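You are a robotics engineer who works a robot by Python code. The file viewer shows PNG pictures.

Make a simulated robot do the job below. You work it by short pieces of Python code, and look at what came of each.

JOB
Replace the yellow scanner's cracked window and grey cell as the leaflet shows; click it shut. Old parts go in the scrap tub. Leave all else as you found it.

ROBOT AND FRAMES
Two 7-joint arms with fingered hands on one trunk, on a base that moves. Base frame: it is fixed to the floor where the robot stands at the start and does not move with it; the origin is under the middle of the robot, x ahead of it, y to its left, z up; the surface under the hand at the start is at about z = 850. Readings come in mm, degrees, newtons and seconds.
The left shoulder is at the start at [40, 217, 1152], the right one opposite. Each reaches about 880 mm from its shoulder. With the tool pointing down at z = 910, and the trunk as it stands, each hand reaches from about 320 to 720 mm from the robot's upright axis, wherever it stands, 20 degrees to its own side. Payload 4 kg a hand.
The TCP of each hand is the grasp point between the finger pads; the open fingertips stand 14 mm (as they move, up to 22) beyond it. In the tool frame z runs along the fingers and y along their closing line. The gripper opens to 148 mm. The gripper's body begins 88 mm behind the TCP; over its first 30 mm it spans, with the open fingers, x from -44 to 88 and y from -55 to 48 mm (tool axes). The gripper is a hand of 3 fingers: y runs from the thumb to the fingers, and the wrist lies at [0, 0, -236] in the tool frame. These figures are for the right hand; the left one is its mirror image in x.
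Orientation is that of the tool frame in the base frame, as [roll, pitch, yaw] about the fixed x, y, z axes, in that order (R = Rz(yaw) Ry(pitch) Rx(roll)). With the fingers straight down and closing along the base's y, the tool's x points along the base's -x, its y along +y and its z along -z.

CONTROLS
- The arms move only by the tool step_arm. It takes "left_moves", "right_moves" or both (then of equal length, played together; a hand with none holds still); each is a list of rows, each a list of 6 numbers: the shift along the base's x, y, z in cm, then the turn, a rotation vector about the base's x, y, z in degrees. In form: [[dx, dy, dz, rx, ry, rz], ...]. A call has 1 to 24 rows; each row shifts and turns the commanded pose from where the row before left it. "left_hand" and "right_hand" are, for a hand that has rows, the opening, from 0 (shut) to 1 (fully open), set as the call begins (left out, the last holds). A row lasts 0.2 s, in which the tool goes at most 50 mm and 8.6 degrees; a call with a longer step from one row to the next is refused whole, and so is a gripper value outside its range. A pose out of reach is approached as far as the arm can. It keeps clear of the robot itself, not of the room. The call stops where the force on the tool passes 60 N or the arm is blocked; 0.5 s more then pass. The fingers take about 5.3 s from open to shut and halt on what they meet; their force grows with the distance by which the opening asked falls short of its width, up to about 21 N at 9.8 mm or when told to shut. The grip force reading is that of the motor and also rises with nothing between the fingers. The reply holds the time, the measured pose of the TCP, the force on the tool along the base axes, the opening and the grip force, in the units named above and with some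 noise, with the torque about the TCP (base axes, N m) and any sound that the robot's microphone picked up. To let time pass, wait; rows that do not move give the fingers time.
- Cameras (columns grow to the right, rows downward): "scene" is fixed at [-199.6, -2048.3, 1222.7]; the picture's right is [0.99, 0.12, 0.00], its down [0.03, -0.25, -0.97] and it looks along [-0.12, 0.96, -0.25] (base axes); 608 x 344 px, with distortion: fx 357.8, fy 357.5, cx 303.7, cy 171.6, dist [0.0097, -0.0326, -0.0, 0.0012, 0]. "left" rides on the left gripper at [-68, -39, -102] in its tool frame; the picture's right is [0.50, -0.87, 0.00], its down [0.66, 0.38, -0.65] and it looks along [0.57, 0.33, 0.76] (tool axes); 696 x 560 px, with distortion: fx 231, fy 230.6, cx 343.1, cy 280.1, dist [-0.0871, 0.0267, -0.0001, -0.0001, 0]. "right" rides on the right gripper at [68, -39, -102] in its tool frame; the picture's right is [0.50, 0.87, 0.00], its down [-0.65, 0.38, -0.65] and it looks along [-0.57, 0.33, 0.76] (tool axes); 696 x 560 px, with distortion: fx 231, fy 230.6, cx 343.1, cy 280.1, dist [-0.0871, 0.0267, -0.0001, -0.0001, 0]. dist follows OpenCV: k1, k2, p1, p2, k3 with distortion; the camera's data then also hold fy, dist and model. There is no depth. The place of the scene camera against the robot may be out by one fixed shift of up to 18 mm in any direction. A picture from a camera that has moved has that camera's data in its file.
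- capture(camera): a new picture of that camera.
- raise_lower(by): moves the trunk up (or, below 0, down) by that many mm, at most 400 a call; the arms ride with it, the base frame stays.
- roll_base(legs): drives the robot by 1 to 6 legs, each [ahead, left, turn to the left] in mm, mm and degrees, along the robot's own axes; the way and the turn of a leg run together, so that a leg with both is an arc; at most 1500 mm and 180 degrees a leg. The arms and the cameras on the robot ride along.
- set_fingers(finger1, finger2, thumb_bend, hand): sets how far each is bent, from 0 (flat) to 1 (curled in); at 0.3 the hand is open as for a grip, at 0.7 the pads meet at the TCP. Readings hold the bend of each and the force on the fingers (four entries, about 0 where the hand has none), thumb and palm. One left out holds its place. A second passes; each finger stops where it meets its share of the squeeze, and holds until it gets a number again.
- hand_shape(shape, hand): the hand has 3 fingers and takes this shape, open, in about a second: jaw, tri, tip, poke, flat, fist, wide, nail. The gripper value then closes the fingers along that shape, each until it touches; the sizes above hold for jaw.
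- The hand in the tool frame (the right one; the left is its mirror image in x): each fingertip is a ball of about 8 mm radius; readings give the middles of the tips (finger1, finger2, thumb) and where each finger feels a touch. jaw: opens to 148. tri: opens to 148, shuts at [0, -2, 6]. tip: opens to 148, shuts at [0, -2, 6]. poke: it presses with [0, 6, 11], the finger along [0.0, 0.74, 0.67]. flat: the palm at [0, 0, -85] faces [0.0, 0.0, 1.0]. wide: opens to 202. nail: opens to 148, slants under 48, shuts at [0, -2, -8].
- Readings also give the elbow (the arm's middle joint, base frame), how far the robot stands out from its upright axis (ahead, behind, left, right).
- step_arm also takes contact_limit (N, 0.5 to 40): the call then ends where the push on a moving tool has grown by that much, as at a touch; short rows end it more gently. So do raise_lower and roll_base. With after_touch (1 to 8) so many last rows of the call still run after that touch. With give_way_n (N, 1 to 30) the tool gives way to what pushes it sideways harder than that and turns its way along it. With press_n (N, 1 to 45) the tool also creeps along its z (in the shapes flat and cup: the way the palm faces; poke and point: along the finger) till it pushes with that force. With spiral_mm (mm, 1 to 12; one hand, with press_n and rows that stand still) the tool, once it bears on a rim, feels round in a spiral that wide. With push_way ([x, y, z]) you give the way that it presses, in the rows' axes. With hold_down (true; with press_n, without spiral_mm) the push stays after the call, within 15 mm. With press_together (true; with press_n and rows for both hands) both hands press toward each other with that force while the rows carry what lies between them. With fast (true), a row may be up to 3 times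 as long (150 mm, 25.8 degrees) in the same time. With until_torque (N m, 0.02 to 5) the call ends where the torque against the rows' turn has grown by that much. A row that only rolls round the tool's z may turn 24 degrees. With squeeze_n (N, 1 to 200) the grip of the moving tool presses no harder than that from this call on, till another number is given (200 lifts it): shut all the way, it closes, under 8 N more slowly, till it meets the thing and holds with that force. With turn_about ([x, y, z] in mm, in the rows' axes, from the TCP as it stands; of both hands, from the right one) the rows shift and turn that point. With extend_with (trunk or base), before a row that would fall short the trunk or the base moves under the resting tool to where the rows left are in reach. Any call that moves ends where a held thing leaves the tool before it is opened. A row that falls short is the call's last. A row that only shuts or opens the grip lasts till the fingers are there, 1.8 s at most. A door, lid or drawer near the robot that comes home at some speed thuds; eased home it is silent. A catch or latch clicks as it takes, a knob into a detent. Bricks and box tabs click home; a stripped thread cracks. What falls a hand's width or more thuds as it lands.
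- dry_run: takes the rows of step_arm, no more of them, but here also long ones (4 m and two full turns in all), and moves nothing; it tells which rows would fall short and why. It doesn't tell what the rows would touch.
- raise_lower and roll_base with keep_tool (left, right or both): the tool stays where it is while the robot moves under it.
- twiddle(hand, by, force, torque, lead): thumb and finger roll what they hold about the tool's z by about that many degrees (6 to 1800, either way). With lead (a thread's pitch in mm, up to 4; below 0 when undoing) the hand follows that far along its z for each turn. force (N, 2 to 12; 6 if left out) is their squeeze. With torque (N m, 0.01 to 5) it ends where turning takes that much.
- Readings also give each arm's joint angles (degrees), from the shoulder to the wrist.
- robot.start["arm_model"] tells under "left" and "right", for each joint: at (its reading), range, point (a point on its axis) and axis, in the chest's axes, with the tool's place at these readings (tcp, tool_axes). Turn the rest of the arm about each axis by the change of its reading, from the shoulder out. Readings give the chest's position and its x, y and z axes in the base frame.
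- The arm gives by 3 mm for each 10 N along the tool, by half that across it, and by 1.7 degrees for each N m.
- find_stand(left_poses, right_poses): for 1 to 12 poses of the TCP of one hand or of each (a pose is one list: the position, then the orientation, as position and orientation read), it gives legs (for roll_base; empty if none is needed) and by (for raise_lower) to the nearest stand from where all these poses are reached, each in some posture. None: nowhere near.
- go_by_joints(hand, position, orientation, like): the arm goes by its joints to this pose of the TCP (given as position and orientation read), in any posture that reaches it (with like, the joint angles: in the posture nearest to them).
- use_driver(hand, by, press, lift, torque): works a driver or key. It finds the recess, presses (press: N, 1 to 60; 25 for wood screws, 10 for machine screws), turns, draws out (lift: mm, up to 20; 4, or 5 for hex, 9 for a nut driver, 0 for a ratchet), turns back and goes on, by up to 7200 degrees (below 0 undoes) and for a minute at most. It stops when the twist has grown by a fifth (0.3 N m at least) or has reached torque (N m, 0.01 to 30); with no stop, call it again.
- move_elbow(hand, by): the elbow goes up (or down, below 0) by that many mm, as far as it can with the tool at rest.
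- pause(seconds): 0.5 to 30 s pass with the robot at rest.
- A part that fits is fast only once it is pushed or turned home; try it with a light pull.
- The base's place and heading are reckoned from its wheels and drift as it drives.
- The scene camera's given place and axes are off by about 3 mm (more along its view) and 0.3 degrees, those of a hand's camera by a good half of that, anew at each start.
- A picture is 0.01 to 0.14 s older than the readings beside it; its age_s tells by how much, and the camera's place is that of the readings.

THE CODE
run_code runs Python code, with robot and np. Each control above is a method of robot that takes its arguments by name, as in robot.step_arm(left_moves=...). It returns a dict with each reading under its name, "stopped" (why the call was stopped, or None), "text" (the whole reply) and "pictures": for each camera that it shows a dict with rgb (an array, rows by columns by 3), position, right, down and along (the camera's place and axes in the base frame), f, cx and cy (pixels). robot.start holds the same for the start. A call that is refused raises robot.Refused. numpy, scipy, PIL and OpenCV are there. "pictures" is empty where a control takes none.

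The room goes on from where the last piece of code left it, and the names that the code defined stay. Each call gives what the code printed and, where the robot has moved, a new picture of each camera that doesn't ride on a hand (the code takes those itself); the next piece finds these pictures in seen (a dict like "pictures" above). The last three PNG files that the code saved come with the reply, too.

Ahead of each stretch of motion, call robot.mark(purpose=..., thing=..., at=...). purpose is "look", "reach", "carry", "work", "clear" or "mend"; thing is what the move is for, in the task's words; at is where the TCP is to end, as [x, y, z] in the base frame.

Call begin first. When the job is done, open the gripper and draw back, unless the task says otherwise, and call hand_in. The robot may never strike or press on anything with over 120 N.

Request:
begin()

```text
The code runs in /workdir/runs/start0.
time_s: 0.0
left_position: [421.4, 233.2, 1022.0]
left_orientation: [-179.9, -0.1, 180.0]
left_force: [0.5, 0.2, 0.1]
left_wrist_torque: [0.03, -0.04, -0.02]
left_grip_width: 147.9
left_finger_force: 0.1
left_shape: jaw
left_bend: [0.3, 0.3, 0.3]
left_finger forces: [0.0, 0.0, 0.0, 0.1, 0.0, 0.0]
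left_fingertips: [[-71.3, 41.0, 5.7], [70.8, 40.3, 6.4], [0.8, -81.3, 6.0]]
left_joint angles: [98.3, 49.8, -79.2, 117.8, -123.1, 128.3, -65.9]
left_elbow: [297.9, 475.2, 1195.4]
right_position: [522.1, -78.0, 1089.0]
right_orientation: [-180.0, -0.1, 180.0]
right_force: [0.1, -0.7, 0.3]
right_wrist_torque: [0.01, 0.02, 0.0]
right_grip_width: 148.0
right_finger_force: 0.0
right_shape: jaw
right_bend: [0.3, 0.3, 0.3]
right_finger forces: [0.0, 0.1, 0.1, 0.1, 0.1, 0.0]
right_fingertips: [[70.6, 40.7, 6.0], [-71.1, 41.2, 6.4], [0.3, -82.2, 6.5]]
right_joint angles: [112.9, 19.6, -94.5, 82.4, -109.2, 118.2, 113.2]
right_elbow: [367.2, -308.0, 1286.3]
trunk travel left (down, up): [-322.0, 183.0]
robot x, y, heading: [0.1, -4.3, 0.1]
stands out: [605.0, 276.0, 546.0, 378.0]
chest position: [5.2, 1.2, 1150.4]
chest axes: [[1.0, 0.0, -0.0047], [0.0, 1.0, -0.0008], [0.0047, 0.0008, 1.0]]
at 0 s; pictures: scene
```

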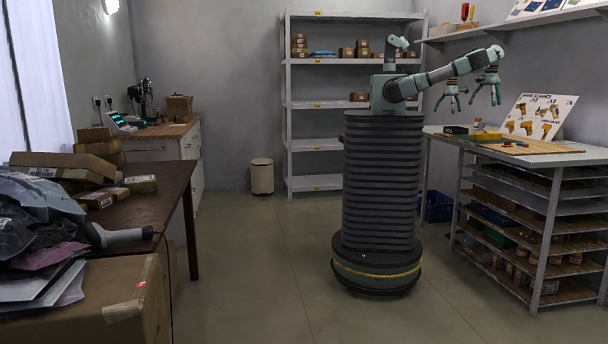

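```python
import numpy as np, cv2, os
from PIL import Image
print(os.getcwd())
print({k:(v if k not in('pictures','text') else '...') for k,v in robot.start.items()})
P={}
for c in ['scene','left','right']:
    r=robot.capture(camera=c)
    p=r['pictures'][c]; P[c]=p
    print(c,{k:v for k,v in p.items() if k!='rgb'})
    im=Image.fromarray(p['rgb'])
    if c=='scene':
        im=im.crop((400,60,608,200)).resize((1248,840),Image.LANCZOS)
    else:
        im=im.resize((1392,1120),Image.LANCZOS)
    im.save(c+'.png')
```

```text
/workdir/runs/start0
{'stopped': None, 'text': '...', 'time_s': 0.0, 'left_position': [421.4, 233.2, 1022.0], 'left_orientation': [-179.9, -0.1, 180.0], 'left_force': [0.5, 0.2, 0.1], 'left_wrist_torque': [0.03, -0.04, -0.02], 'left_grip_width': 147.9, 'left_finger_force': 0.1, 'left_shape': 'jaw', 'left_bend': [0.3, 0.3, 0.3], 'left_finger forces': [0.0, 0.0, 0.0, 0.1, 0.0, 0.0], 'left_fingertips': [[-71.3, 41.0, 5.7], [70.8, 40.3, 6.4], [0.8, -81.3, 6.0]], 'left_joint angles': [98.3, 49.8, -79.2, 117.8, -123.1, 128.3, -65.9], 'left_elbow': [297.9, 475.2, 1195.4], 'right_position': [522.1, -78.0, 1089.0], 'right_orientation': [-180.0, -0.1, 180.0], 'right_force': [0.1, -0.7, 0.3], 'right_wrist_torque': [0.01, 0.02, 0.0], 'right_grip_width': 148.0, 'right_finger_force': 0.0, 'right_shape': 'jaw', 'right_bend': [0.3, 0.3, 0.3], 'right_finger forces': [0.0, 0.1, 0.1, 0.1, 0.1, 0.0], 'right_fingertips': [[70.6, 40.7, 6.0], [-71.1, 41.2, 6.4], [0.3, -82.2, 6.5]], 'right_joint angles': [112.9, 19.6, -94.5, 82.4, -109.2, 118.2, 113.2], 'right_elbow': [367.2, -308.0, 1286.3], 'trunk travel left (down, up)': [-322.0, 183.0], 'robot x, y, heading': [0.1, -4.3, 0.1], 'stands out': [605.0, 276.0, 546.0, 378.0], 'chest position': [5.2, 1.2, 1150.4], 'chest axes':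 [[1.0, 0.0, -0.0047], [0.0, 1.0, -0.0008], [0.0047, 0.0008, 1.0]], 'pictures': '...', 'arm_model': {'left': {'at': [98.31, 49.76, -79.24, 117.85, -123.12, 128.29, -65.92], 'range': [[-66.0, 170.0], [-23.0, 147.0], [-147.0, 147.0], [2.0, 144.0], [-164.0, 164.0], [-164.0, 164.0], [-172.0, 172.0]], 'point': [[34.6, 145.4, 1.1], [34.6, 215.6, 1.2], [104.6, 299.2, 11.8], [289.4, 475.3, 45.5], [345.9, 405.1, 71.4], [408.8, 231.7, 112.3], [409.2, 231.7, 57.3]], 'axis': [[0.0, -1.0, -0.0008], [-0.1491, -0.0008, 0.9888], [-0.6387, -0.7633, -0.097], [0.2874, -0.1198, -0.9503], [-0.3327, 0.9179, -0.2164], [0.349, 0.7902, 0.5038], [-0.0083, -0.0009, 1.0]], 'slides': [False, False, False, False, False, False, False], 'tcp': [410.7, 231.9, -123.4], 'tool_axes': [[-1.0, -0.0001, -0.0083], [-0.0001, 1.0, 0.0009], [0.0083, 0.0009, -1.0]]}, 'right': {'at': [112.86, 19.65, -94.49, 82.42, -109.15, 118.19, 113.15], 'range': [[-66.0, 170.0], [-23.0, 147.0], [-147.0, 147.0], [2.0, 144.0], [-164.0, 164.0], [-164.0, 164.0], [-172.0, 172.0]], 'point': [[34.6, -147.4, 0.9], [34.6, -217.5, 0.8], [129.5, -254.4, 41.3], [361.2, -312.2, 137.6], [425.6, -247.2, 158.0], [510.7, -79.8, 178.6], [511.2, -79.7, 123.6]], 'axis': [[0.0, -1.0, -0.0008], [0.3927, 0.0008, -0.9197], [0.8661, -0.3366, 0.3696], [-0.3673, 0.0729, 0.9272], [0.4503, 0.8862, 0.1087], [-0.3361, 0.7967, -0.5022], [0.0084, 0.001, -1.0]], 'slides': [False, False, False, False, False, False, False], 'tcp': [512.7, -79.6, -57.1], 'tool_axes': [[-1.0, 0.0001, -0.0084], [0.0001, 1.0, 0.001], [0.0084, 0.001, -1.0]]}}}
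scene {'position': array([ -199.6, -2048.3,  1222.7]), 'right': array([0.9927, 0.1209, 0.    ]), 'down': array([ 0.0304, -0.2498, -0.9678]), 'along': array([-0.117 ,  0.9607, -0.2517]), 'f': 357.8, 'cx': 303.7, 'cy': 171.6, 'fy': 357.5, 'dist': array([ 0.0097, -0.0326, -0.    ,  0.0012,  0.    ]), 'model': 'radial', 'age_s': 0.05}
left {'position': array([ 487.7,  196.2, 1124.3]), 'right': array([-0.4999, -0.8661,  0.0013]), 'down': array([-0.6551,  0.3792,  0.6535]), 'along': array([-0.5665,  0.3259, -0.7569]), 'f': 231.0, 'cx': 343.1, 'cy': 280.1, 'fy': 230.6, 'dist': array([-0.0871,  0.0267, -0.0001, -0.0001,  0.    ]), 'model': 'radial', 'age_s': 0.024}
right {'position': array([ 455.3, -116.6, 1189.2]), 'right': array([-4.995e-01,  8.663e-01, -3.000e-04]), 'down': array([0.6567, 0.3788, 0.6521]), 'along': array([ 0.565 ,  0.3256, -0.7581]), 'f': 231.0, 'cx': 343.1, 'cy': 280.1, 'fy': 230.6, 'dist': array([-0.0871,  0.0267, -0.0001, -0.0001,  0.    ]), 'model': 'radial', 'age_s': 0.023}
at 0 s; pictures: scene.png, left.png, right.png
```

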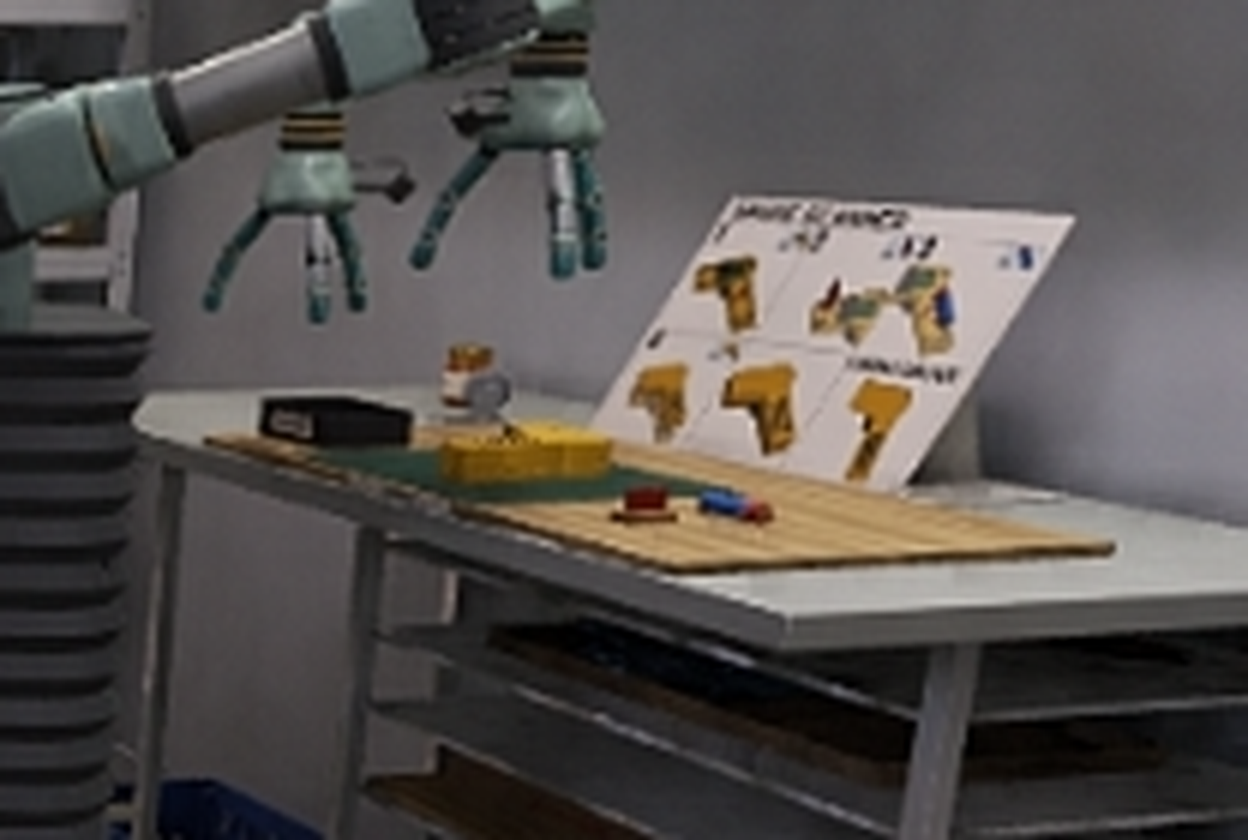

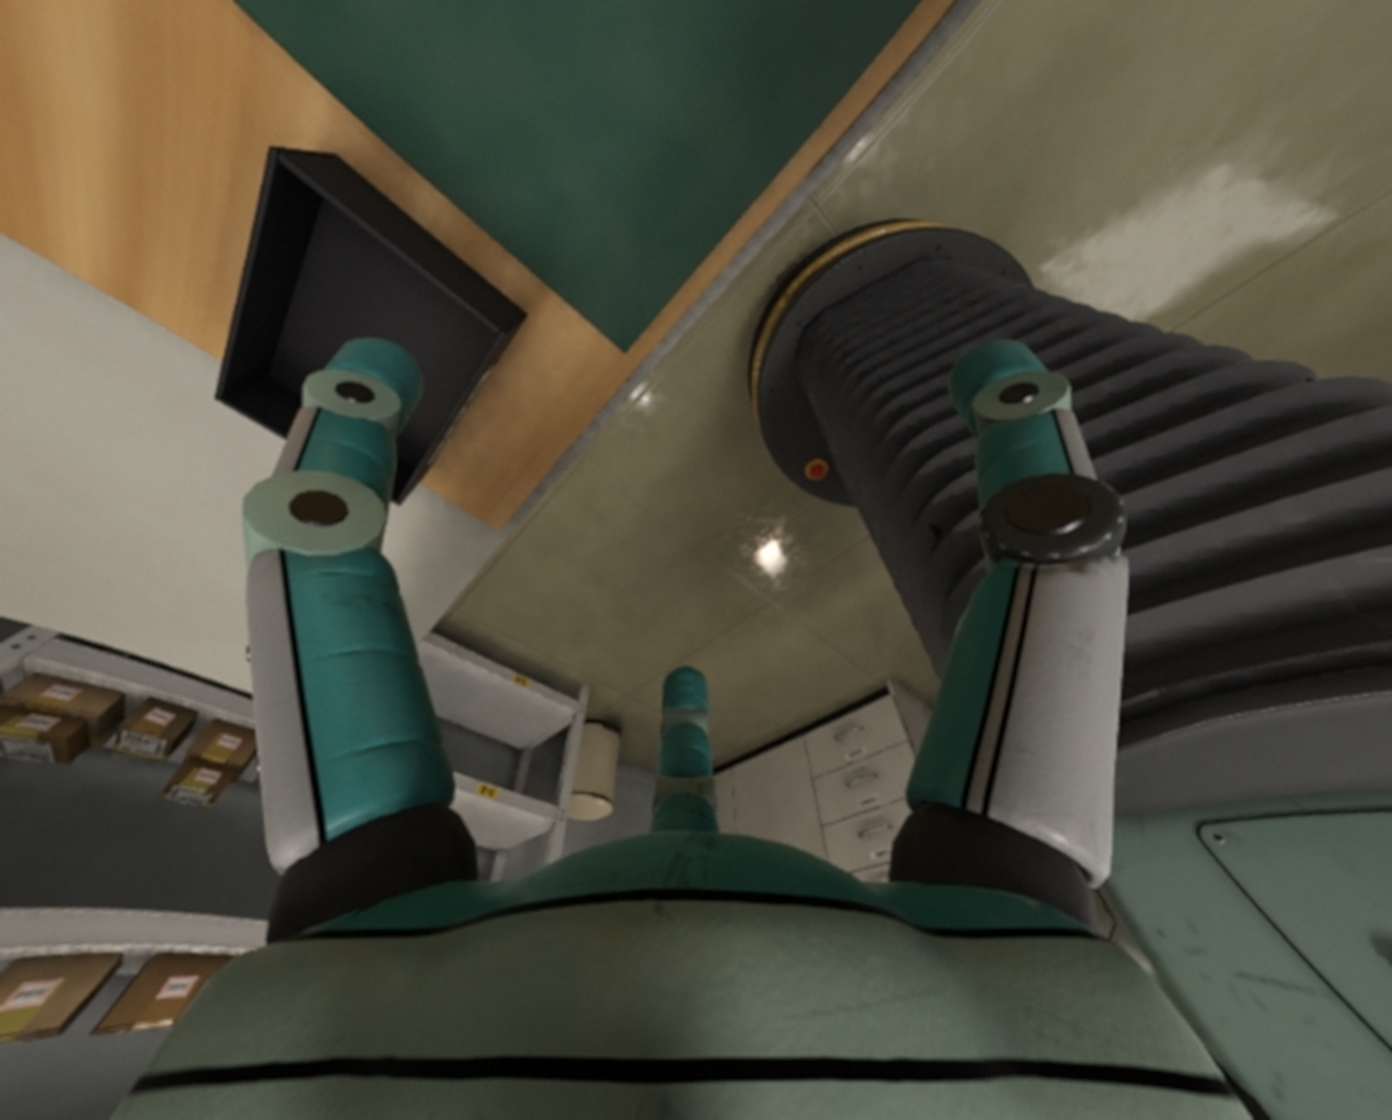

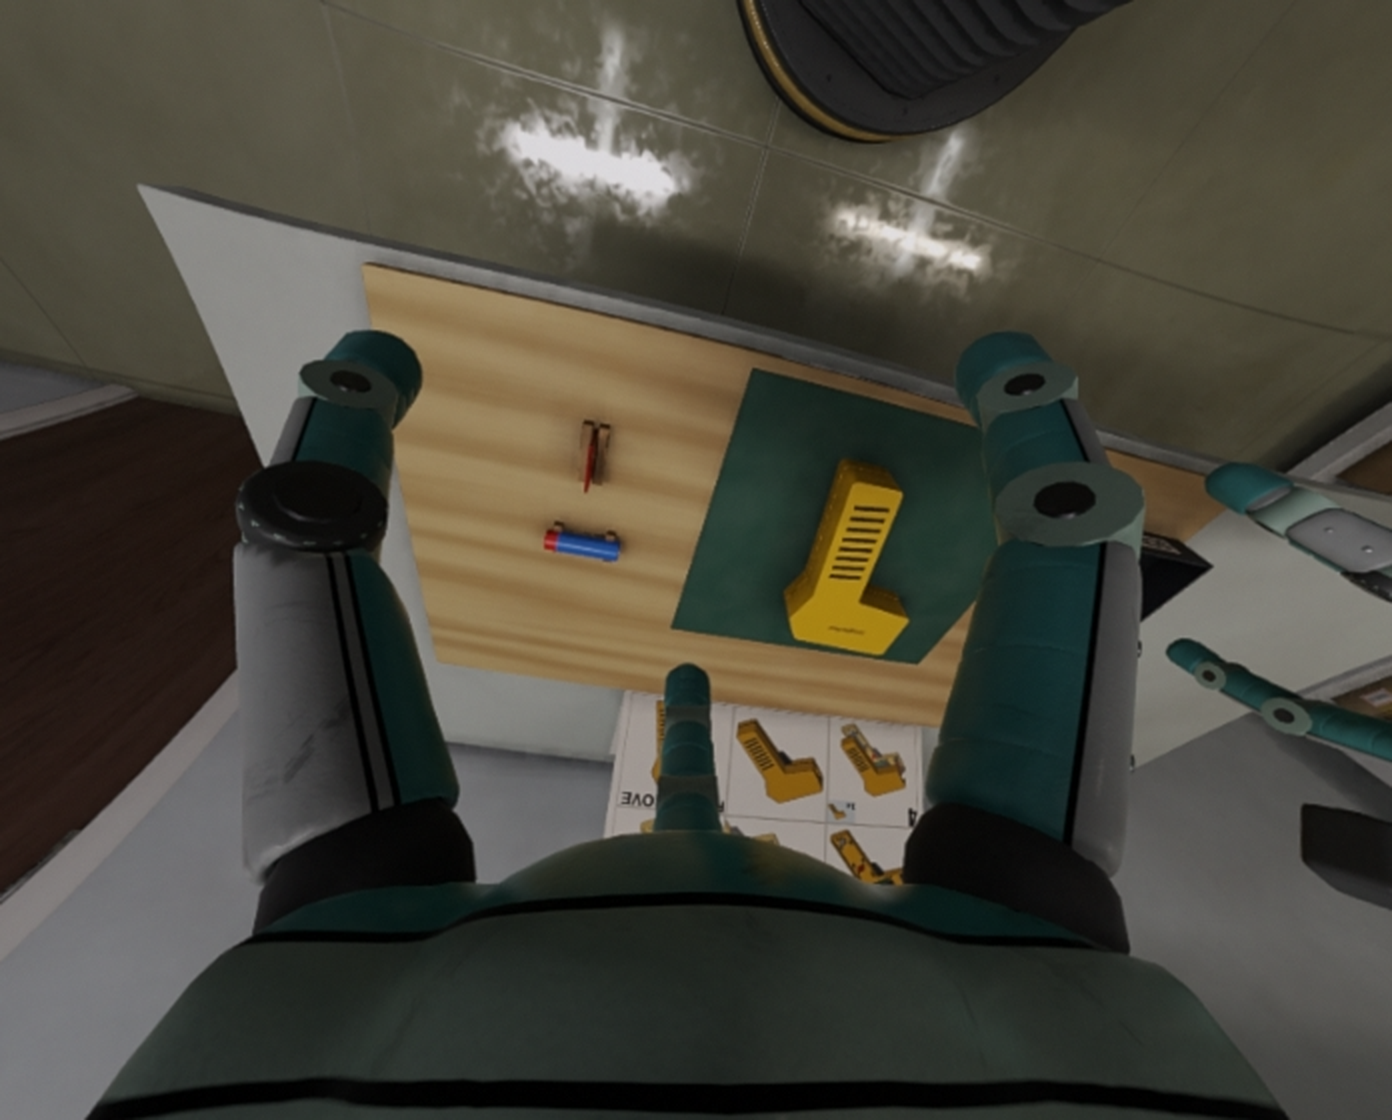

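```python
from scipy.spatial.transform import Rotation as Rot
import pickle
def K_(p): return np.array([[p['f'],0,p['cx']],[0,p.get('fy',p['f']),p['cy']],[0,0,1.]])
def Rc(p):
    M=np.array([p['right'],p['down'],p['along']],float)
    u,s,vt=np.linalg.svd(M); return u@vt
def proj(p,X):
    X=np.asarray(X,float); sh=X.shape[:-1]
    Xc=(X.reshape(-1,3)-p['position'])@Rc(p).T
    x=Xc[:,0]/Xc[:,2]; y=Xc[:,1]/Xc[:,2]
    k1,k2,p1,p2,k3=p['dist']; r2=x*x+y*y
    d=1+k1*r2+k2*r2*r2+k3*r2**3
    xd=x*d+2*p1*x*y+p2*(r2+2*x*x); yd=y*d+p1*(r2+2*y*y)+2*p2*x*y
    uv=np.stack([xd*p['f']+p['cx'],yd*p['fy']+p['cy']],-1)
    uv[Xc[:,2]<=0]=-1e4
    return uv.reshape(sh+(2,))
def ray(p,uv):
    n=cv2.undistortPointsIter(np.array(uv,float).reshape(-1,1,2),K_(p),np.array(p['dist'],float),None,None,(cv2.TERM_CRITERIA_COUNT|cv2.TERM_CRITERIA_EPS,100,1e-9)).reshape(-1,2)
    d=np.c_[n,np.ones(len(n))]@Rc(p); d/=np.linalg.norm(d,axis=1)[:,None]
    return d.squeeze()
def onz(p,uv,z):
    d=np.atleast_2d(ray(p,uv)); t=(z-p['position'][2])/d[:,2]
    return (p['position']+d*t[:,None]).squeeze()
def tri(*obs):
    A=np.zeros((3,3));b=np.zeros(3)
    for p,uv in obs:
        d=ray(p,uv); M=np.eye(3)-np.outer(d,d); A+=M;b+=M@p['position']
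    X=np.linalg.solve(A,b)
    return X,[np.round(proj(p,X)-uv,1) for p,uv in obs]
def plane_view(p,o,ex,ey,w,h,s):
    U,V=np.meshgrid(np.arange(int(w*s))/s,np.arange(int(h*s))/s)
    X=np.array(o,float)+U[...,None]*np.array(ex,float)+V[...,None]*np.array(ey,float)
    uv=proj(p,X).astype(np.float32)
    return cv2.remap(p['rgb'],uv[...,0],uv[...,1],cv2.INTER_CUBIC)
def top(p,z,x0,x1,y0,y1,s=4,grid=20,gain=1.0):
    # picture: up = +x, left = +y
    im=plane_view(p,[x1,y1,z],[0,-1,0],[-1,0,0],y1-y0,x1-x0,s)
    im=np.ascontiguousarray(np.clip(im.astype(float)*gain,0,255).astype(np.uint8))
    if grid:
        ov=im.copy()
        for x in range(int(np.ceil(x0/grid))*grid,int(x1)+1,grid):
            r=int((x1-x)*s); cv2.line(ov,(0,r),(im.shape[1],r),(255,255,255),1)
        for y in range(int(np.ceil(y0/grid))*grid,int(y1)+1,grid):
            c=int((y1-y)*s); cv2.line(ov,(c,0),(c,im.shape[0]),(255,255,255),1)
        im=cv2.addWeighted(im,.8,ov,.2,0)
        for x in range(int(np.ceil(x0/grid))*grid,int(x1)+1,grid):
            cv2.putText(im,str(x),(2,int((x1-x)*s)-2),0,.4,(0,255,255),1)
        for y in range(int(np.ceil(y0/grid))*grid,int(y1)+1,grid):
            cv2.putText(im,str(y),(int((y1-y)*s)+2,12),0,.4,(0,255,255),1)
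    return im
def save(im,n): Image.fromarray(im).save(n)
def cap(c,n=6):
    ps=[robot.capture(camera=c)['pictures'][c] for i in range(n)]
    p=dict(ps[-1]); p['rgb']=np.mean([q['rgb'].astype(float) for q in ps],0).round().astype(np.uint8)
    for k in('position','right','down','along'): p[k]=np.mean([q[k] for q in ps],0)
    return p
def crop(p,u0,v0,u1,v1,s=6,gain=1.0,gamma=1.0,ticks=True):
    im=p['rgb'][v0:v1,u0:u1]
    im=cv2.resize(im,None,fx=s,fy=s,interpolation=cv2.INTER_CUBIC)
    im=np.ascontiguousarray(np.clip(255*(im/255.*gain)**gamma,0,255).astype(np.uint8))
    if ticks:
        st=10 if s>=4 else 50
        for u in range((u0//st+1)*st,u1,st):
            c=int((u-u0+.5)*s); cv2.line(im,(c,0),(c,6),(0,255,255),1); cv2.putText(im,str(u),(c-10,18),0,.35,(0,255,255),1)
        for v in range((v0//st+1)*st,v1,st):
            c=int((v-v0+.5)*s); cv2.line(im,(0,c),(6,c),(0,255,255),1); cv2.putText(im,str(v),(8,c+4),0,.35,(0,255,255),1)
    return im
S0=cap('scene',12);R0=cap('right');L0=cap('left')
save(top(R0,850,300,800,-400,300,2,50),'a.png')
save(crop(S0,490,85,590,150,12,1.2),'b.png')
save(crop(R0,260,190,480,450,5,1.3)[::-1,::-1].copy(),'c.png')
```

```text
at 0 s; pictures: a.png, b.png, c.png
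```

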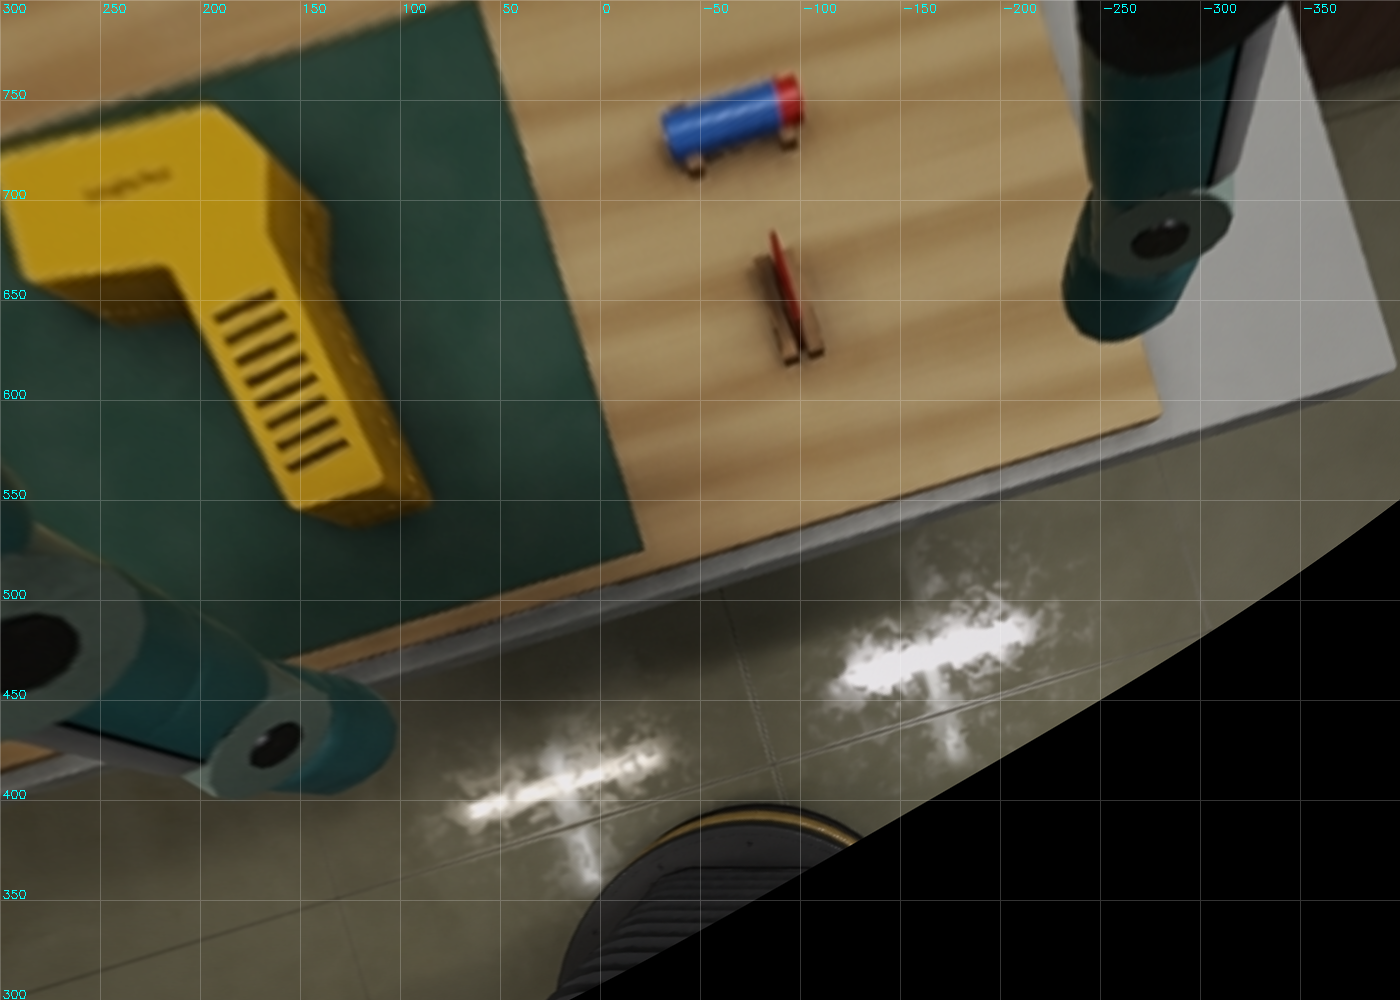

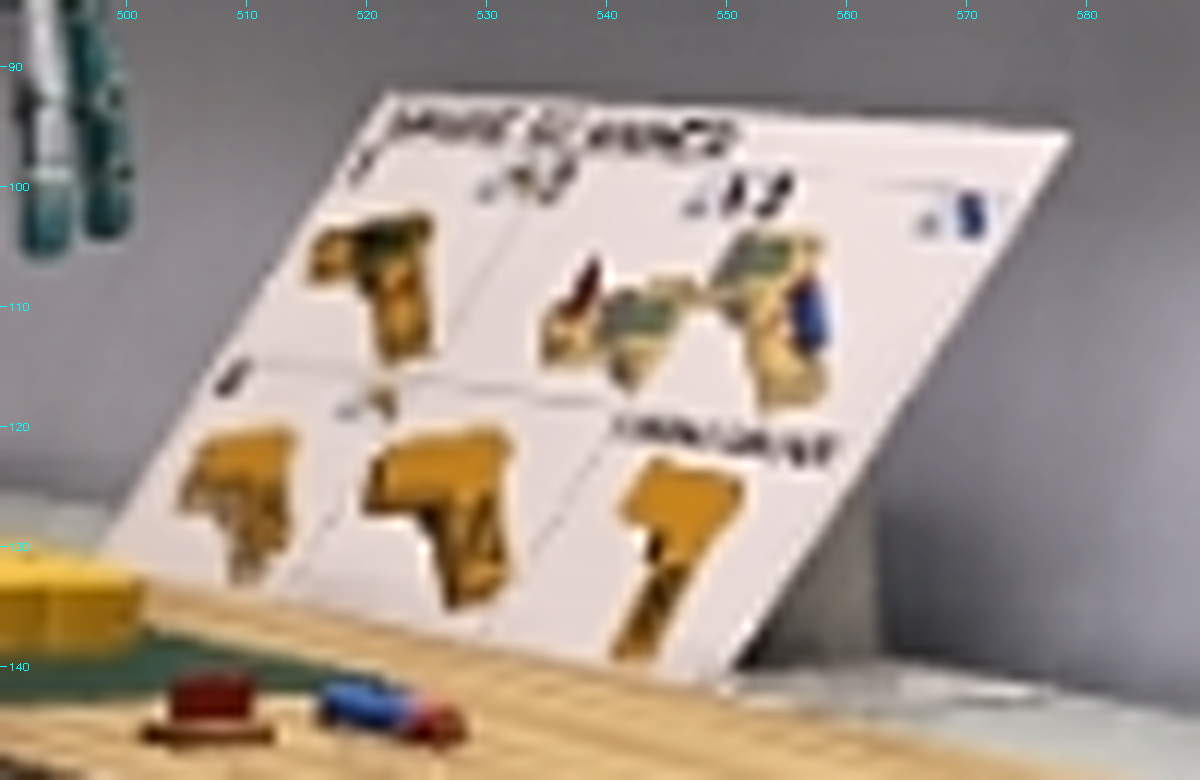

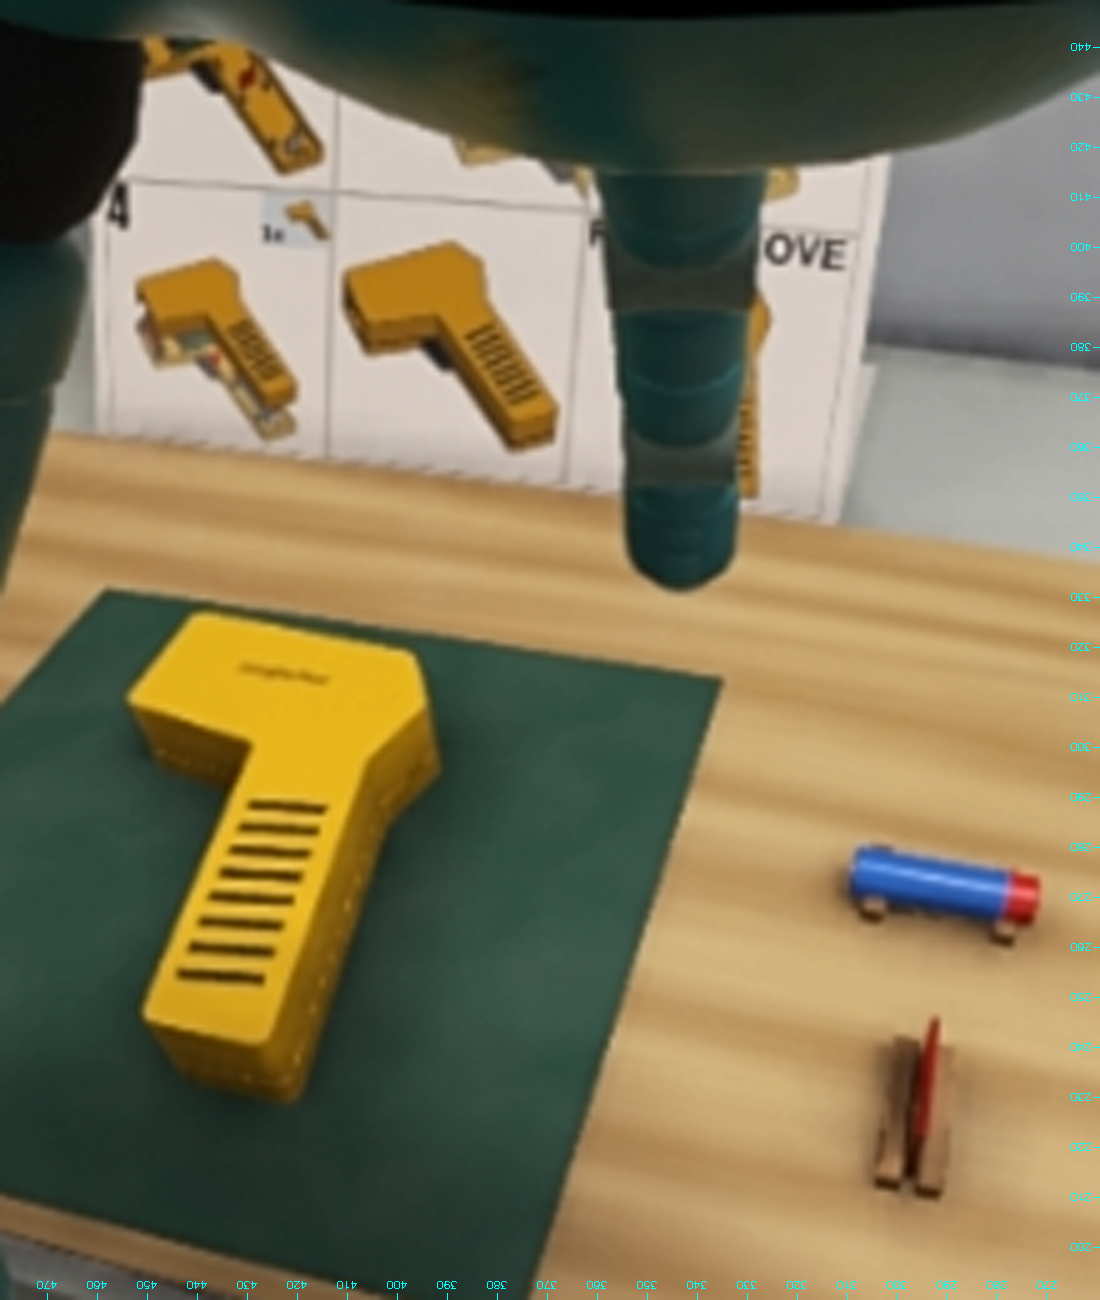

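```python
def sc(u,v): return np.array([400+u/6-.5,60+v/6-.5])
def h2(u,v): return np.array([u/2-.5,v/2-.5])
print('board nr',tri((R0,h2(363,264)),(S0,sc(672,566))))
print('board fr',tri((R0,h2(438,661)),(S0,sc(1113,543))))
print('table nr',tri((R0,h2(138,184)),(S0,sc(785,618))))
print('board nl',tri((L0,h2(500,529)),(S0,sc(205,438))))
print('leaflet br',tri((R0,h2(625,690)),(S0,sc(893,492))))
print('cell red',tri((R0,h2(550,541)),(S0,sc(758,510))))
print('tub nr top',tri((L0,h2(526,315)),(S0,sc(313,404))))
print('tub nl top',tri((L0,h2(399,503)),(S0,sc(260,398)),(R0,h2(1213,566))))
print('tub fr top',tri((L0,h2(271,147)),(S0,sc(412,410))))
save(top(L0,850,300,700,100,600,2.5,50),'a.png')
save(top(R0,850,400,1000,-400,500,1.5,50),'b.png')
save(crop(S0,430,105,540,160,12,1.3),'c.png')
```

```text
board nr (array([ 581.36680094, -267.59387811,  875.46547331]), [array([ 0.4, -0.5]), array([ 0.2, -0.1])])
board fr (array([ 971.50212899, -154.31579305,  876.45844588]), [array([-1.6,  2.5]), array([-1.,  1.])])
table nr (array([ 611.25702318, -388.72234635,  861.145422  ]), [array([-0.6,  0.6]), array([-0.2,  0.1])])
board nl (array([378.87006834, 409.93774689, 869.73981005]), [array([1.4, 6.2]), array([1.2, 0.8])])
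leaflet br (array([900.26839395,  52.25954413, 883.07105896]), [array([-1.2,  2. ]), array([-0.9,  0.7])])
cell red (array([716.61824849, -98.21512054, 891.89058549]), [array([-0.7,  0.9]), array([-0.3,  0.2])])
tub nr top (array([465.02182249, 277.94369202, 927.74772762]), [array([ 9. , 24.2]), array([3.3, 0.6])])
tub nl top (array([438.03672413, 410.94186413, 911.30695986]), [array([4.6, 7.3]), array([1.8, 1.3]), array([5.2, 1.8])])
tub fr top (array([561.24338687, 312.87107519, 922.871405  ]), [array([ 8.9, 11.8]), array([ 1. , -0.2])])
at 0 s; pictures: a.png, b.png, c.png
```

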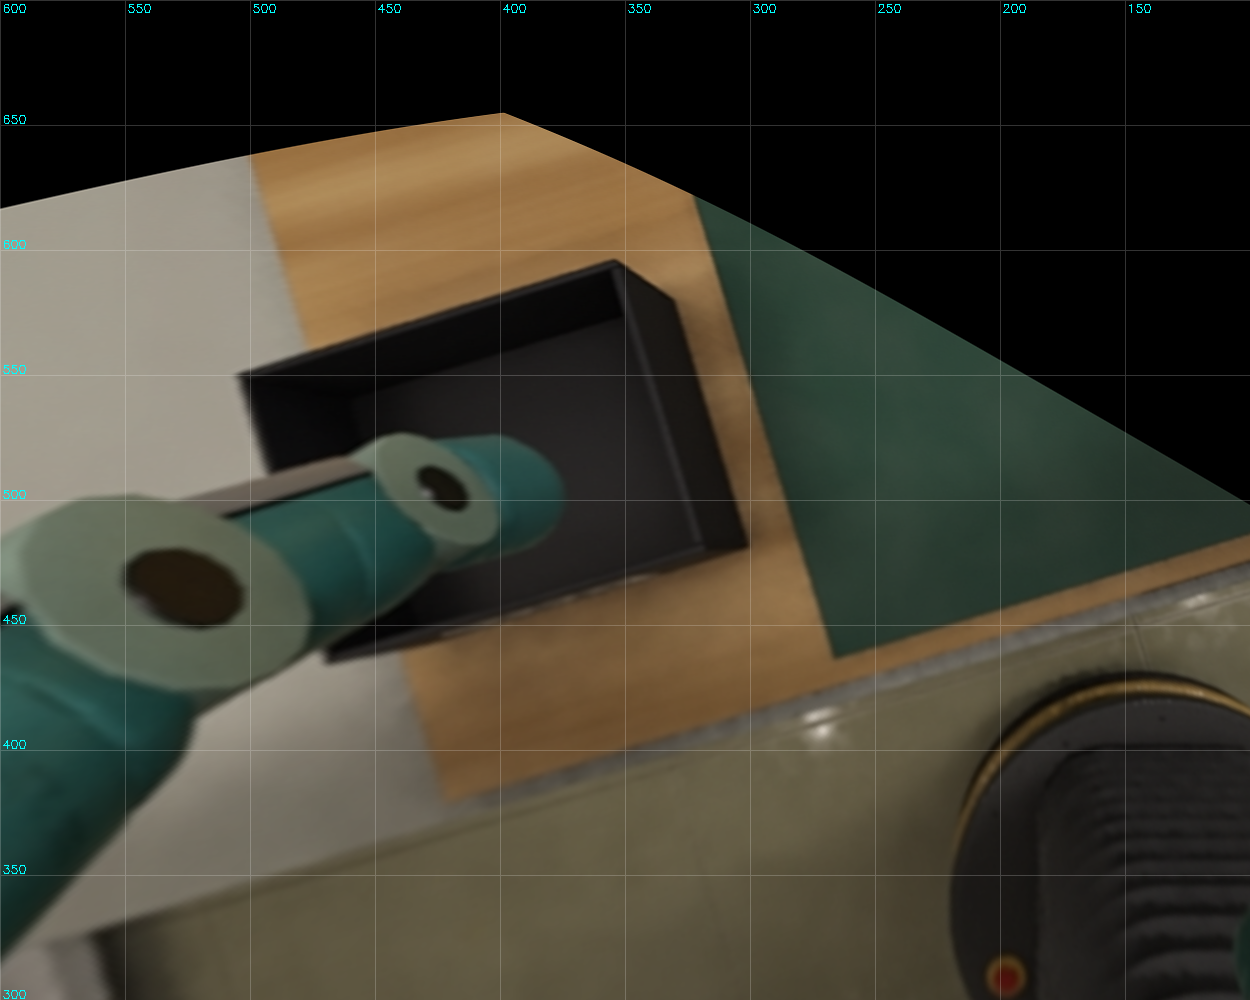

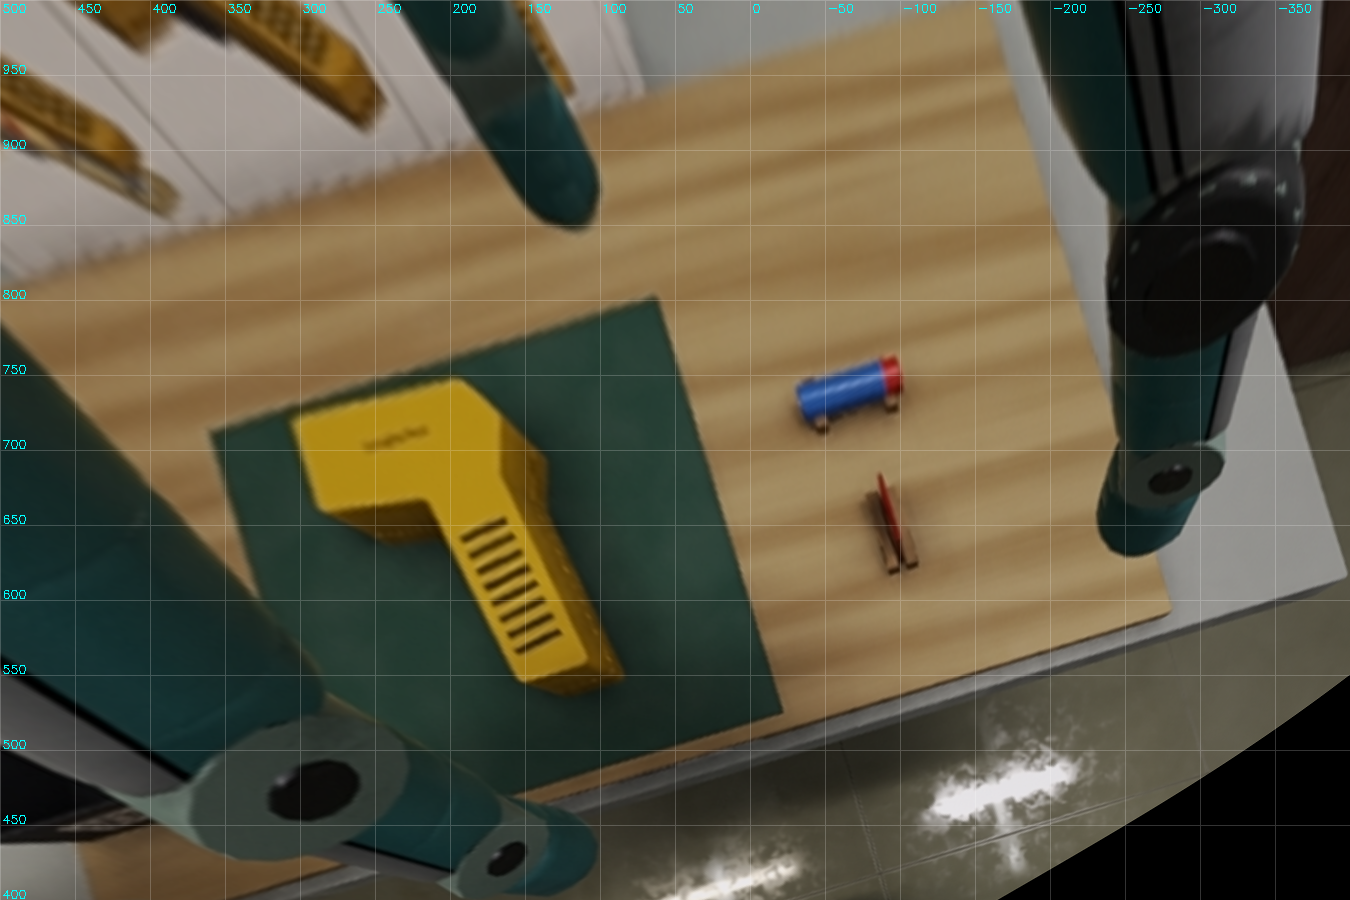

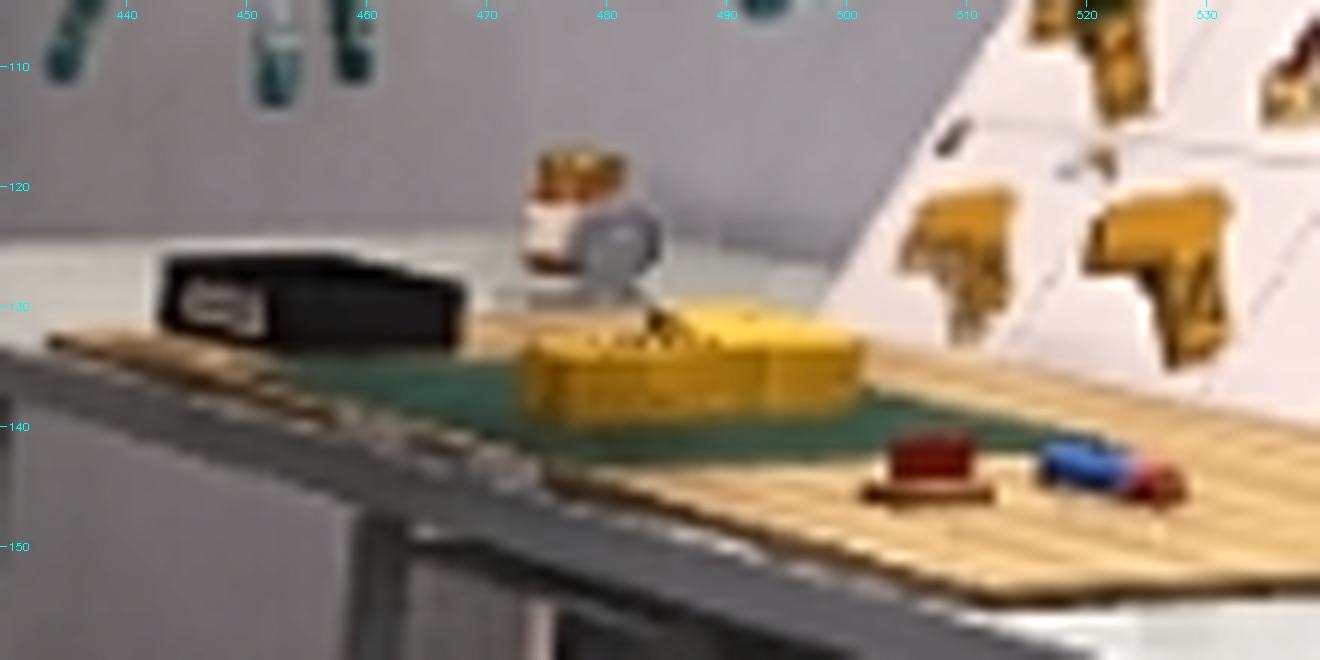

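```python
TH=np.radians(17.0)
RB=Rot.from_euler('z',TH).as_matrix()   # bench -> base
def B(u): return np.asarray(u,float)@RB.T
def b_(x): return np.asarray(x,float)@RB
def pb(p):
    q=dict(p)
    for k in('position','right','down','along'): q[k]=b_(p[k])
    return q
np.set_printoptions(precision=1,suppress=True)
S0b,R0b,L0b=pb(S0),pb(R0),pb(L0)
def onplane(p,uv,ax,val):
    d=ray(p,uv); return p['position']+d*(val-p['position'][ax])/d[ax]
br=onz(R0b,h2(625,690),860); bl=onz(R0b,h2(921,724),860)
print(br,bl)
print(onplane(S0b,sc(1077,214),1,br[1]),onplane(S0b,sc(733,194),1,bl[1]),onplane(S0b,sc(893,492),1,br[1]))
save(top(R0b,861,450,950,-480,330,1.8,50),'a.png')
save(top(R0b,900,500,760,-150,100,4,20),'b.png')
```

```text
[ 902.2 -209.2  860. ] [899.2 208.9 860. ]
[1033.8 -209.2 1138. ] [1030.4  208.9 1139.2] [ 885.  -209.2  886. ]
at 0 s; pictures: a.png, b.png
```

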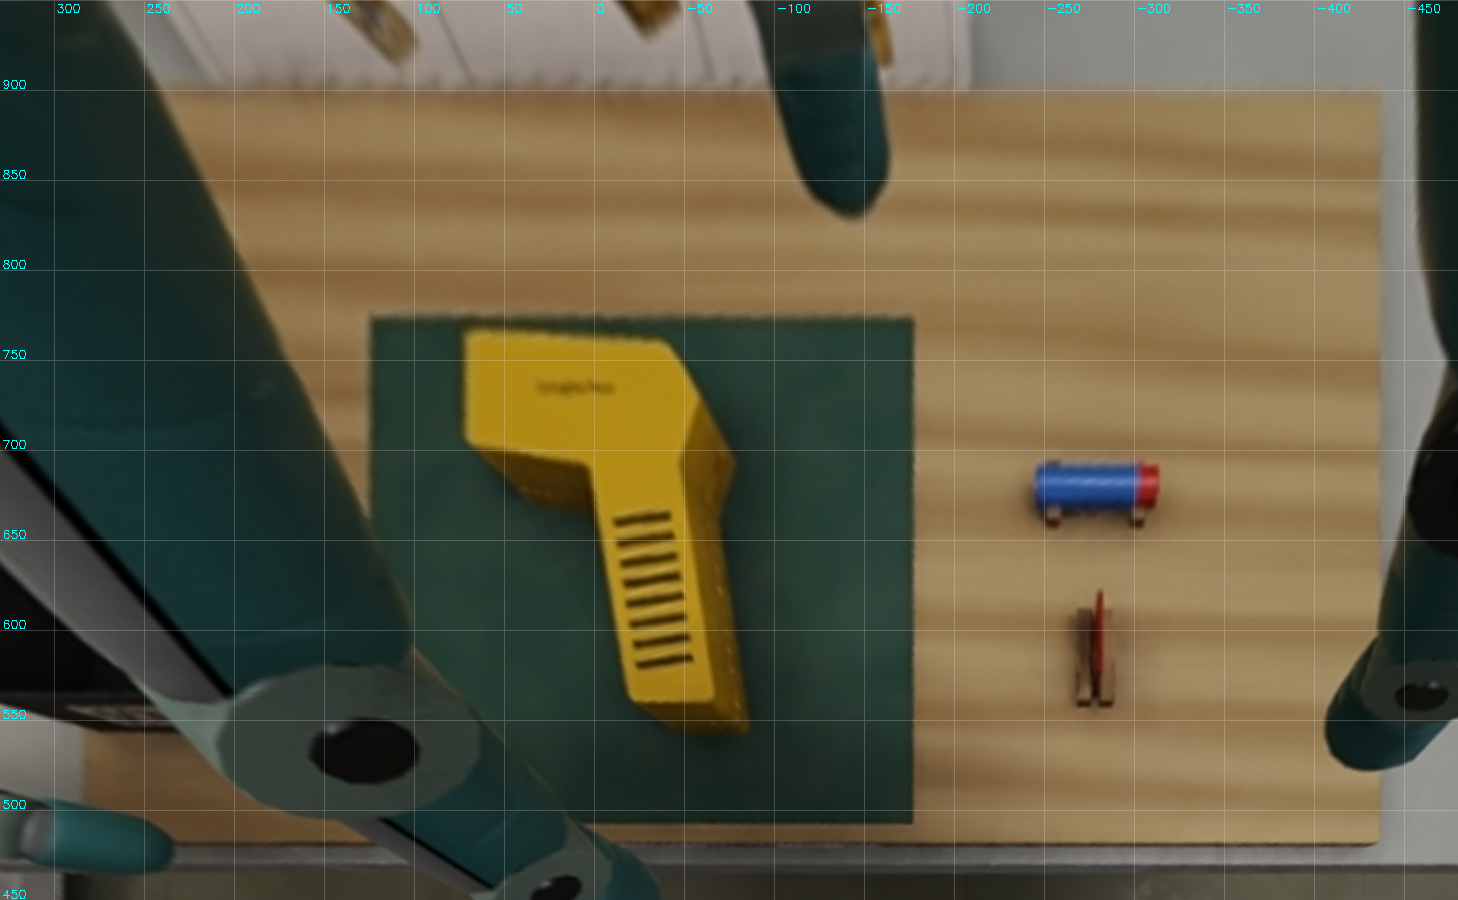

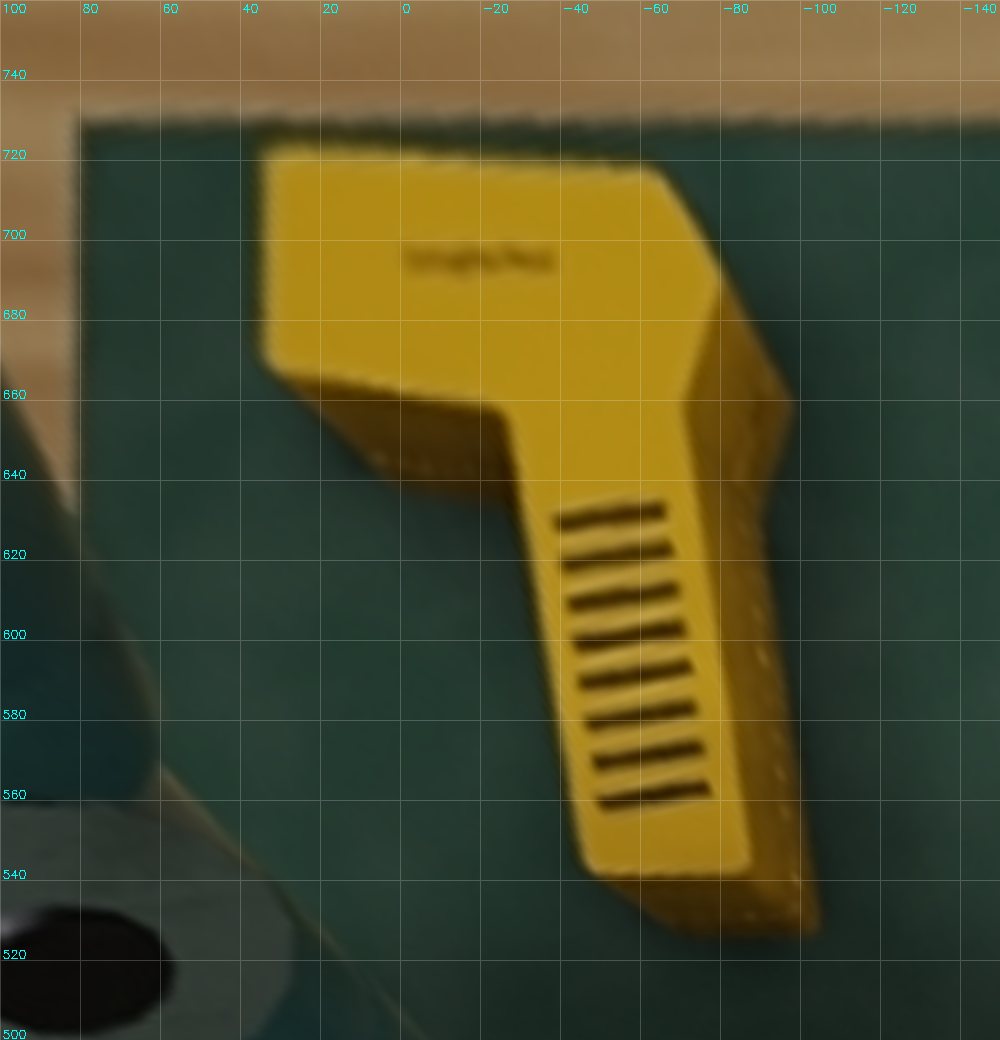

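```python
ST={}
def upd(r):
    ST.update({k:v for k,v in r.items() if k not in('pictures',)}); return r
def pose(h):
    return b_(ST[h+'_position']), RB.T@Rot.from_euler('xyz',ST[h+'_orientation'],degrees=True).as_matrix()
def rep(h,r=None):
    p,R=pose(h)
    print(h,'t',ST['time_s'],'pos',p,'rpy',Rot.from_matrix(R).as_euler('xyz',degrees=True),'F',b_(ST[h+'_force']),'T',np.round(b_(ST[h+'_wrist_torque']),2).tolist(),'w',ST[h+'_grip_width'],'gf',ST[h+'_finger_force'],'ff',ST[h+'_finger forces'],'stop',ST.get('stopped'))
    print('   tips',ST[h+'_fingertips'],'bend',ST[h+'_bend'],'q',ST[h+'_joint angles'])
    ex={k:v for k,v in (r or {}).items() if k not in robot.start}
    if ex: print('   extra',ex)
upd(robot.start)
tgt=B([100,-40,0])-np.array([0.1,-4.3,0])
a=np.radians(8.5)
leg=[tgt[0]*np.cos(a)+tgt[1]*np.sin(a),-tgt[0]*np.sin(a)+tgt[1]*np.cos(a),16.9]
print(leg)
robot.mark(purpose='reach',thing='yellow scanner',at=B([622,-114,1089]).tolist())
r=upd(robot.roll_base(legs=[leg]))
print(r['text']); rep('left',r);rep('right')
R1=pb(cap('right'));L1=pb(cap('left'))
save(crop(R1,0,0,696,560,2)[::-1,::-1].copy(),'a.png');save(crop(L1,0,0,696,560,2),'b.png')
```

```text
[np.float64(105.35064166289726), np.float64(-20.512144267946407), 16.9]
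time_s: 2.1
left_position: [444.3, 340.5, 1023.3]
left_orientation: [-180.0, -0.1, -163.3]
left_force: [-0.9, 0.3, 0.9]
left_wrist_torque: [-0.03, -0.03, 0.01]
left_grip_width: 147.9
left_finger_force: 0.1
left_shape: jaw
left_bend: [0.3, 0.3, 0.3]
left_finger forces: [0.0, 0.0, 0.0, 0.0, 0.0, 0.1]
left_fingertips: [[-71.3, 41.0, 5.7], [70.8, 40.3, 6.4], [0.8, -81.3, 6.0]]
left_joint angles: [98.3, 49.7, -79.2, 117.9, -123.1, 128.3, -65.9]
left_elbow: [256.5, 537.3, 1195.5]
right_position: [630.7, 71.1, 1089.7]
right_orientation: [-180.0, -0.1, -163.3]
right_force: [-0.1, 0.1, -0.2]
right_wrist_torque: [0.02, 0.0, -0.02]
right_grip_width: 148.0
right_finger_force: 0.0
right_shape: jaw
right_bend: [0.3, 0.3, 0.3]
right_finger forces: [0.0, 0.0, 0.0, 0.0, 0.1, 0.0]
right_fingertips: [[70.6, 40.7, 6.0], [-71.1, 41.2, 6.4], [0.3, -82.2, 6.5]]
right_joint angles: [112.9, 19.6, -94.5, 82.4, -109.1, 118.2, 113.1]
right_elbow: [548.9, -195.7, 1286.3]
trunk travel left (down, up): [-322.0, 183.0]
robot x, y, heading: [110.2, -7.5, 16.7]
stands out: [605.0, 276.0, 546.0, 378.0]
chest position: [113.0, -1.8, 1150.9]
chest axes: [[0.958, 0.2868, -0.0041], [-0.2868, 0.958, -0.0008], [0.0037, 0.0019, 1.0]]
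left t 2.1 pos [ 524.4  195.7 1023.3] rpy [-180.    -0.1  179.7] F [-0.8  0.6  0.9] T [-0.04, -0.02, 0.01] w 147.9 gf 0.1 ff [0.0, 0.0, 0.0, 0.0, 0.0, 0.1] stop None
   tips [[-71.3, 41.0, 5.7], [70.8, 40.3, 6.4], [0.8, -81.3, 6.0]] bend [0.3, 0.3, 0.3] q [98.3, 49.7, -79.2, 117.9, -123.1, 128.3, -65.9]
right t 2.1 pos [ 623.9 -116.4 1089.7] rpy [-180.    -0.1  179.7] F [-0.1  0.1 -0.2] T [0.02, -0.01, -0.02] w 148.0 gf 0.0 ff [0.0, 0.0, 0.0, 0.0, 0.1, 0.0] stop None
   tips [[70.6, 40.7, 6.0], [-71.1, 41.2, 6.4], [0.3, -82.2, 6.5]] bend [0.3, 0.3, 0.3] q [112.9, 19.6, -94.5, 82.4, -109.1, 118.2, 113.1]
at 2 s; pictures: scene, a.png, b.png
```

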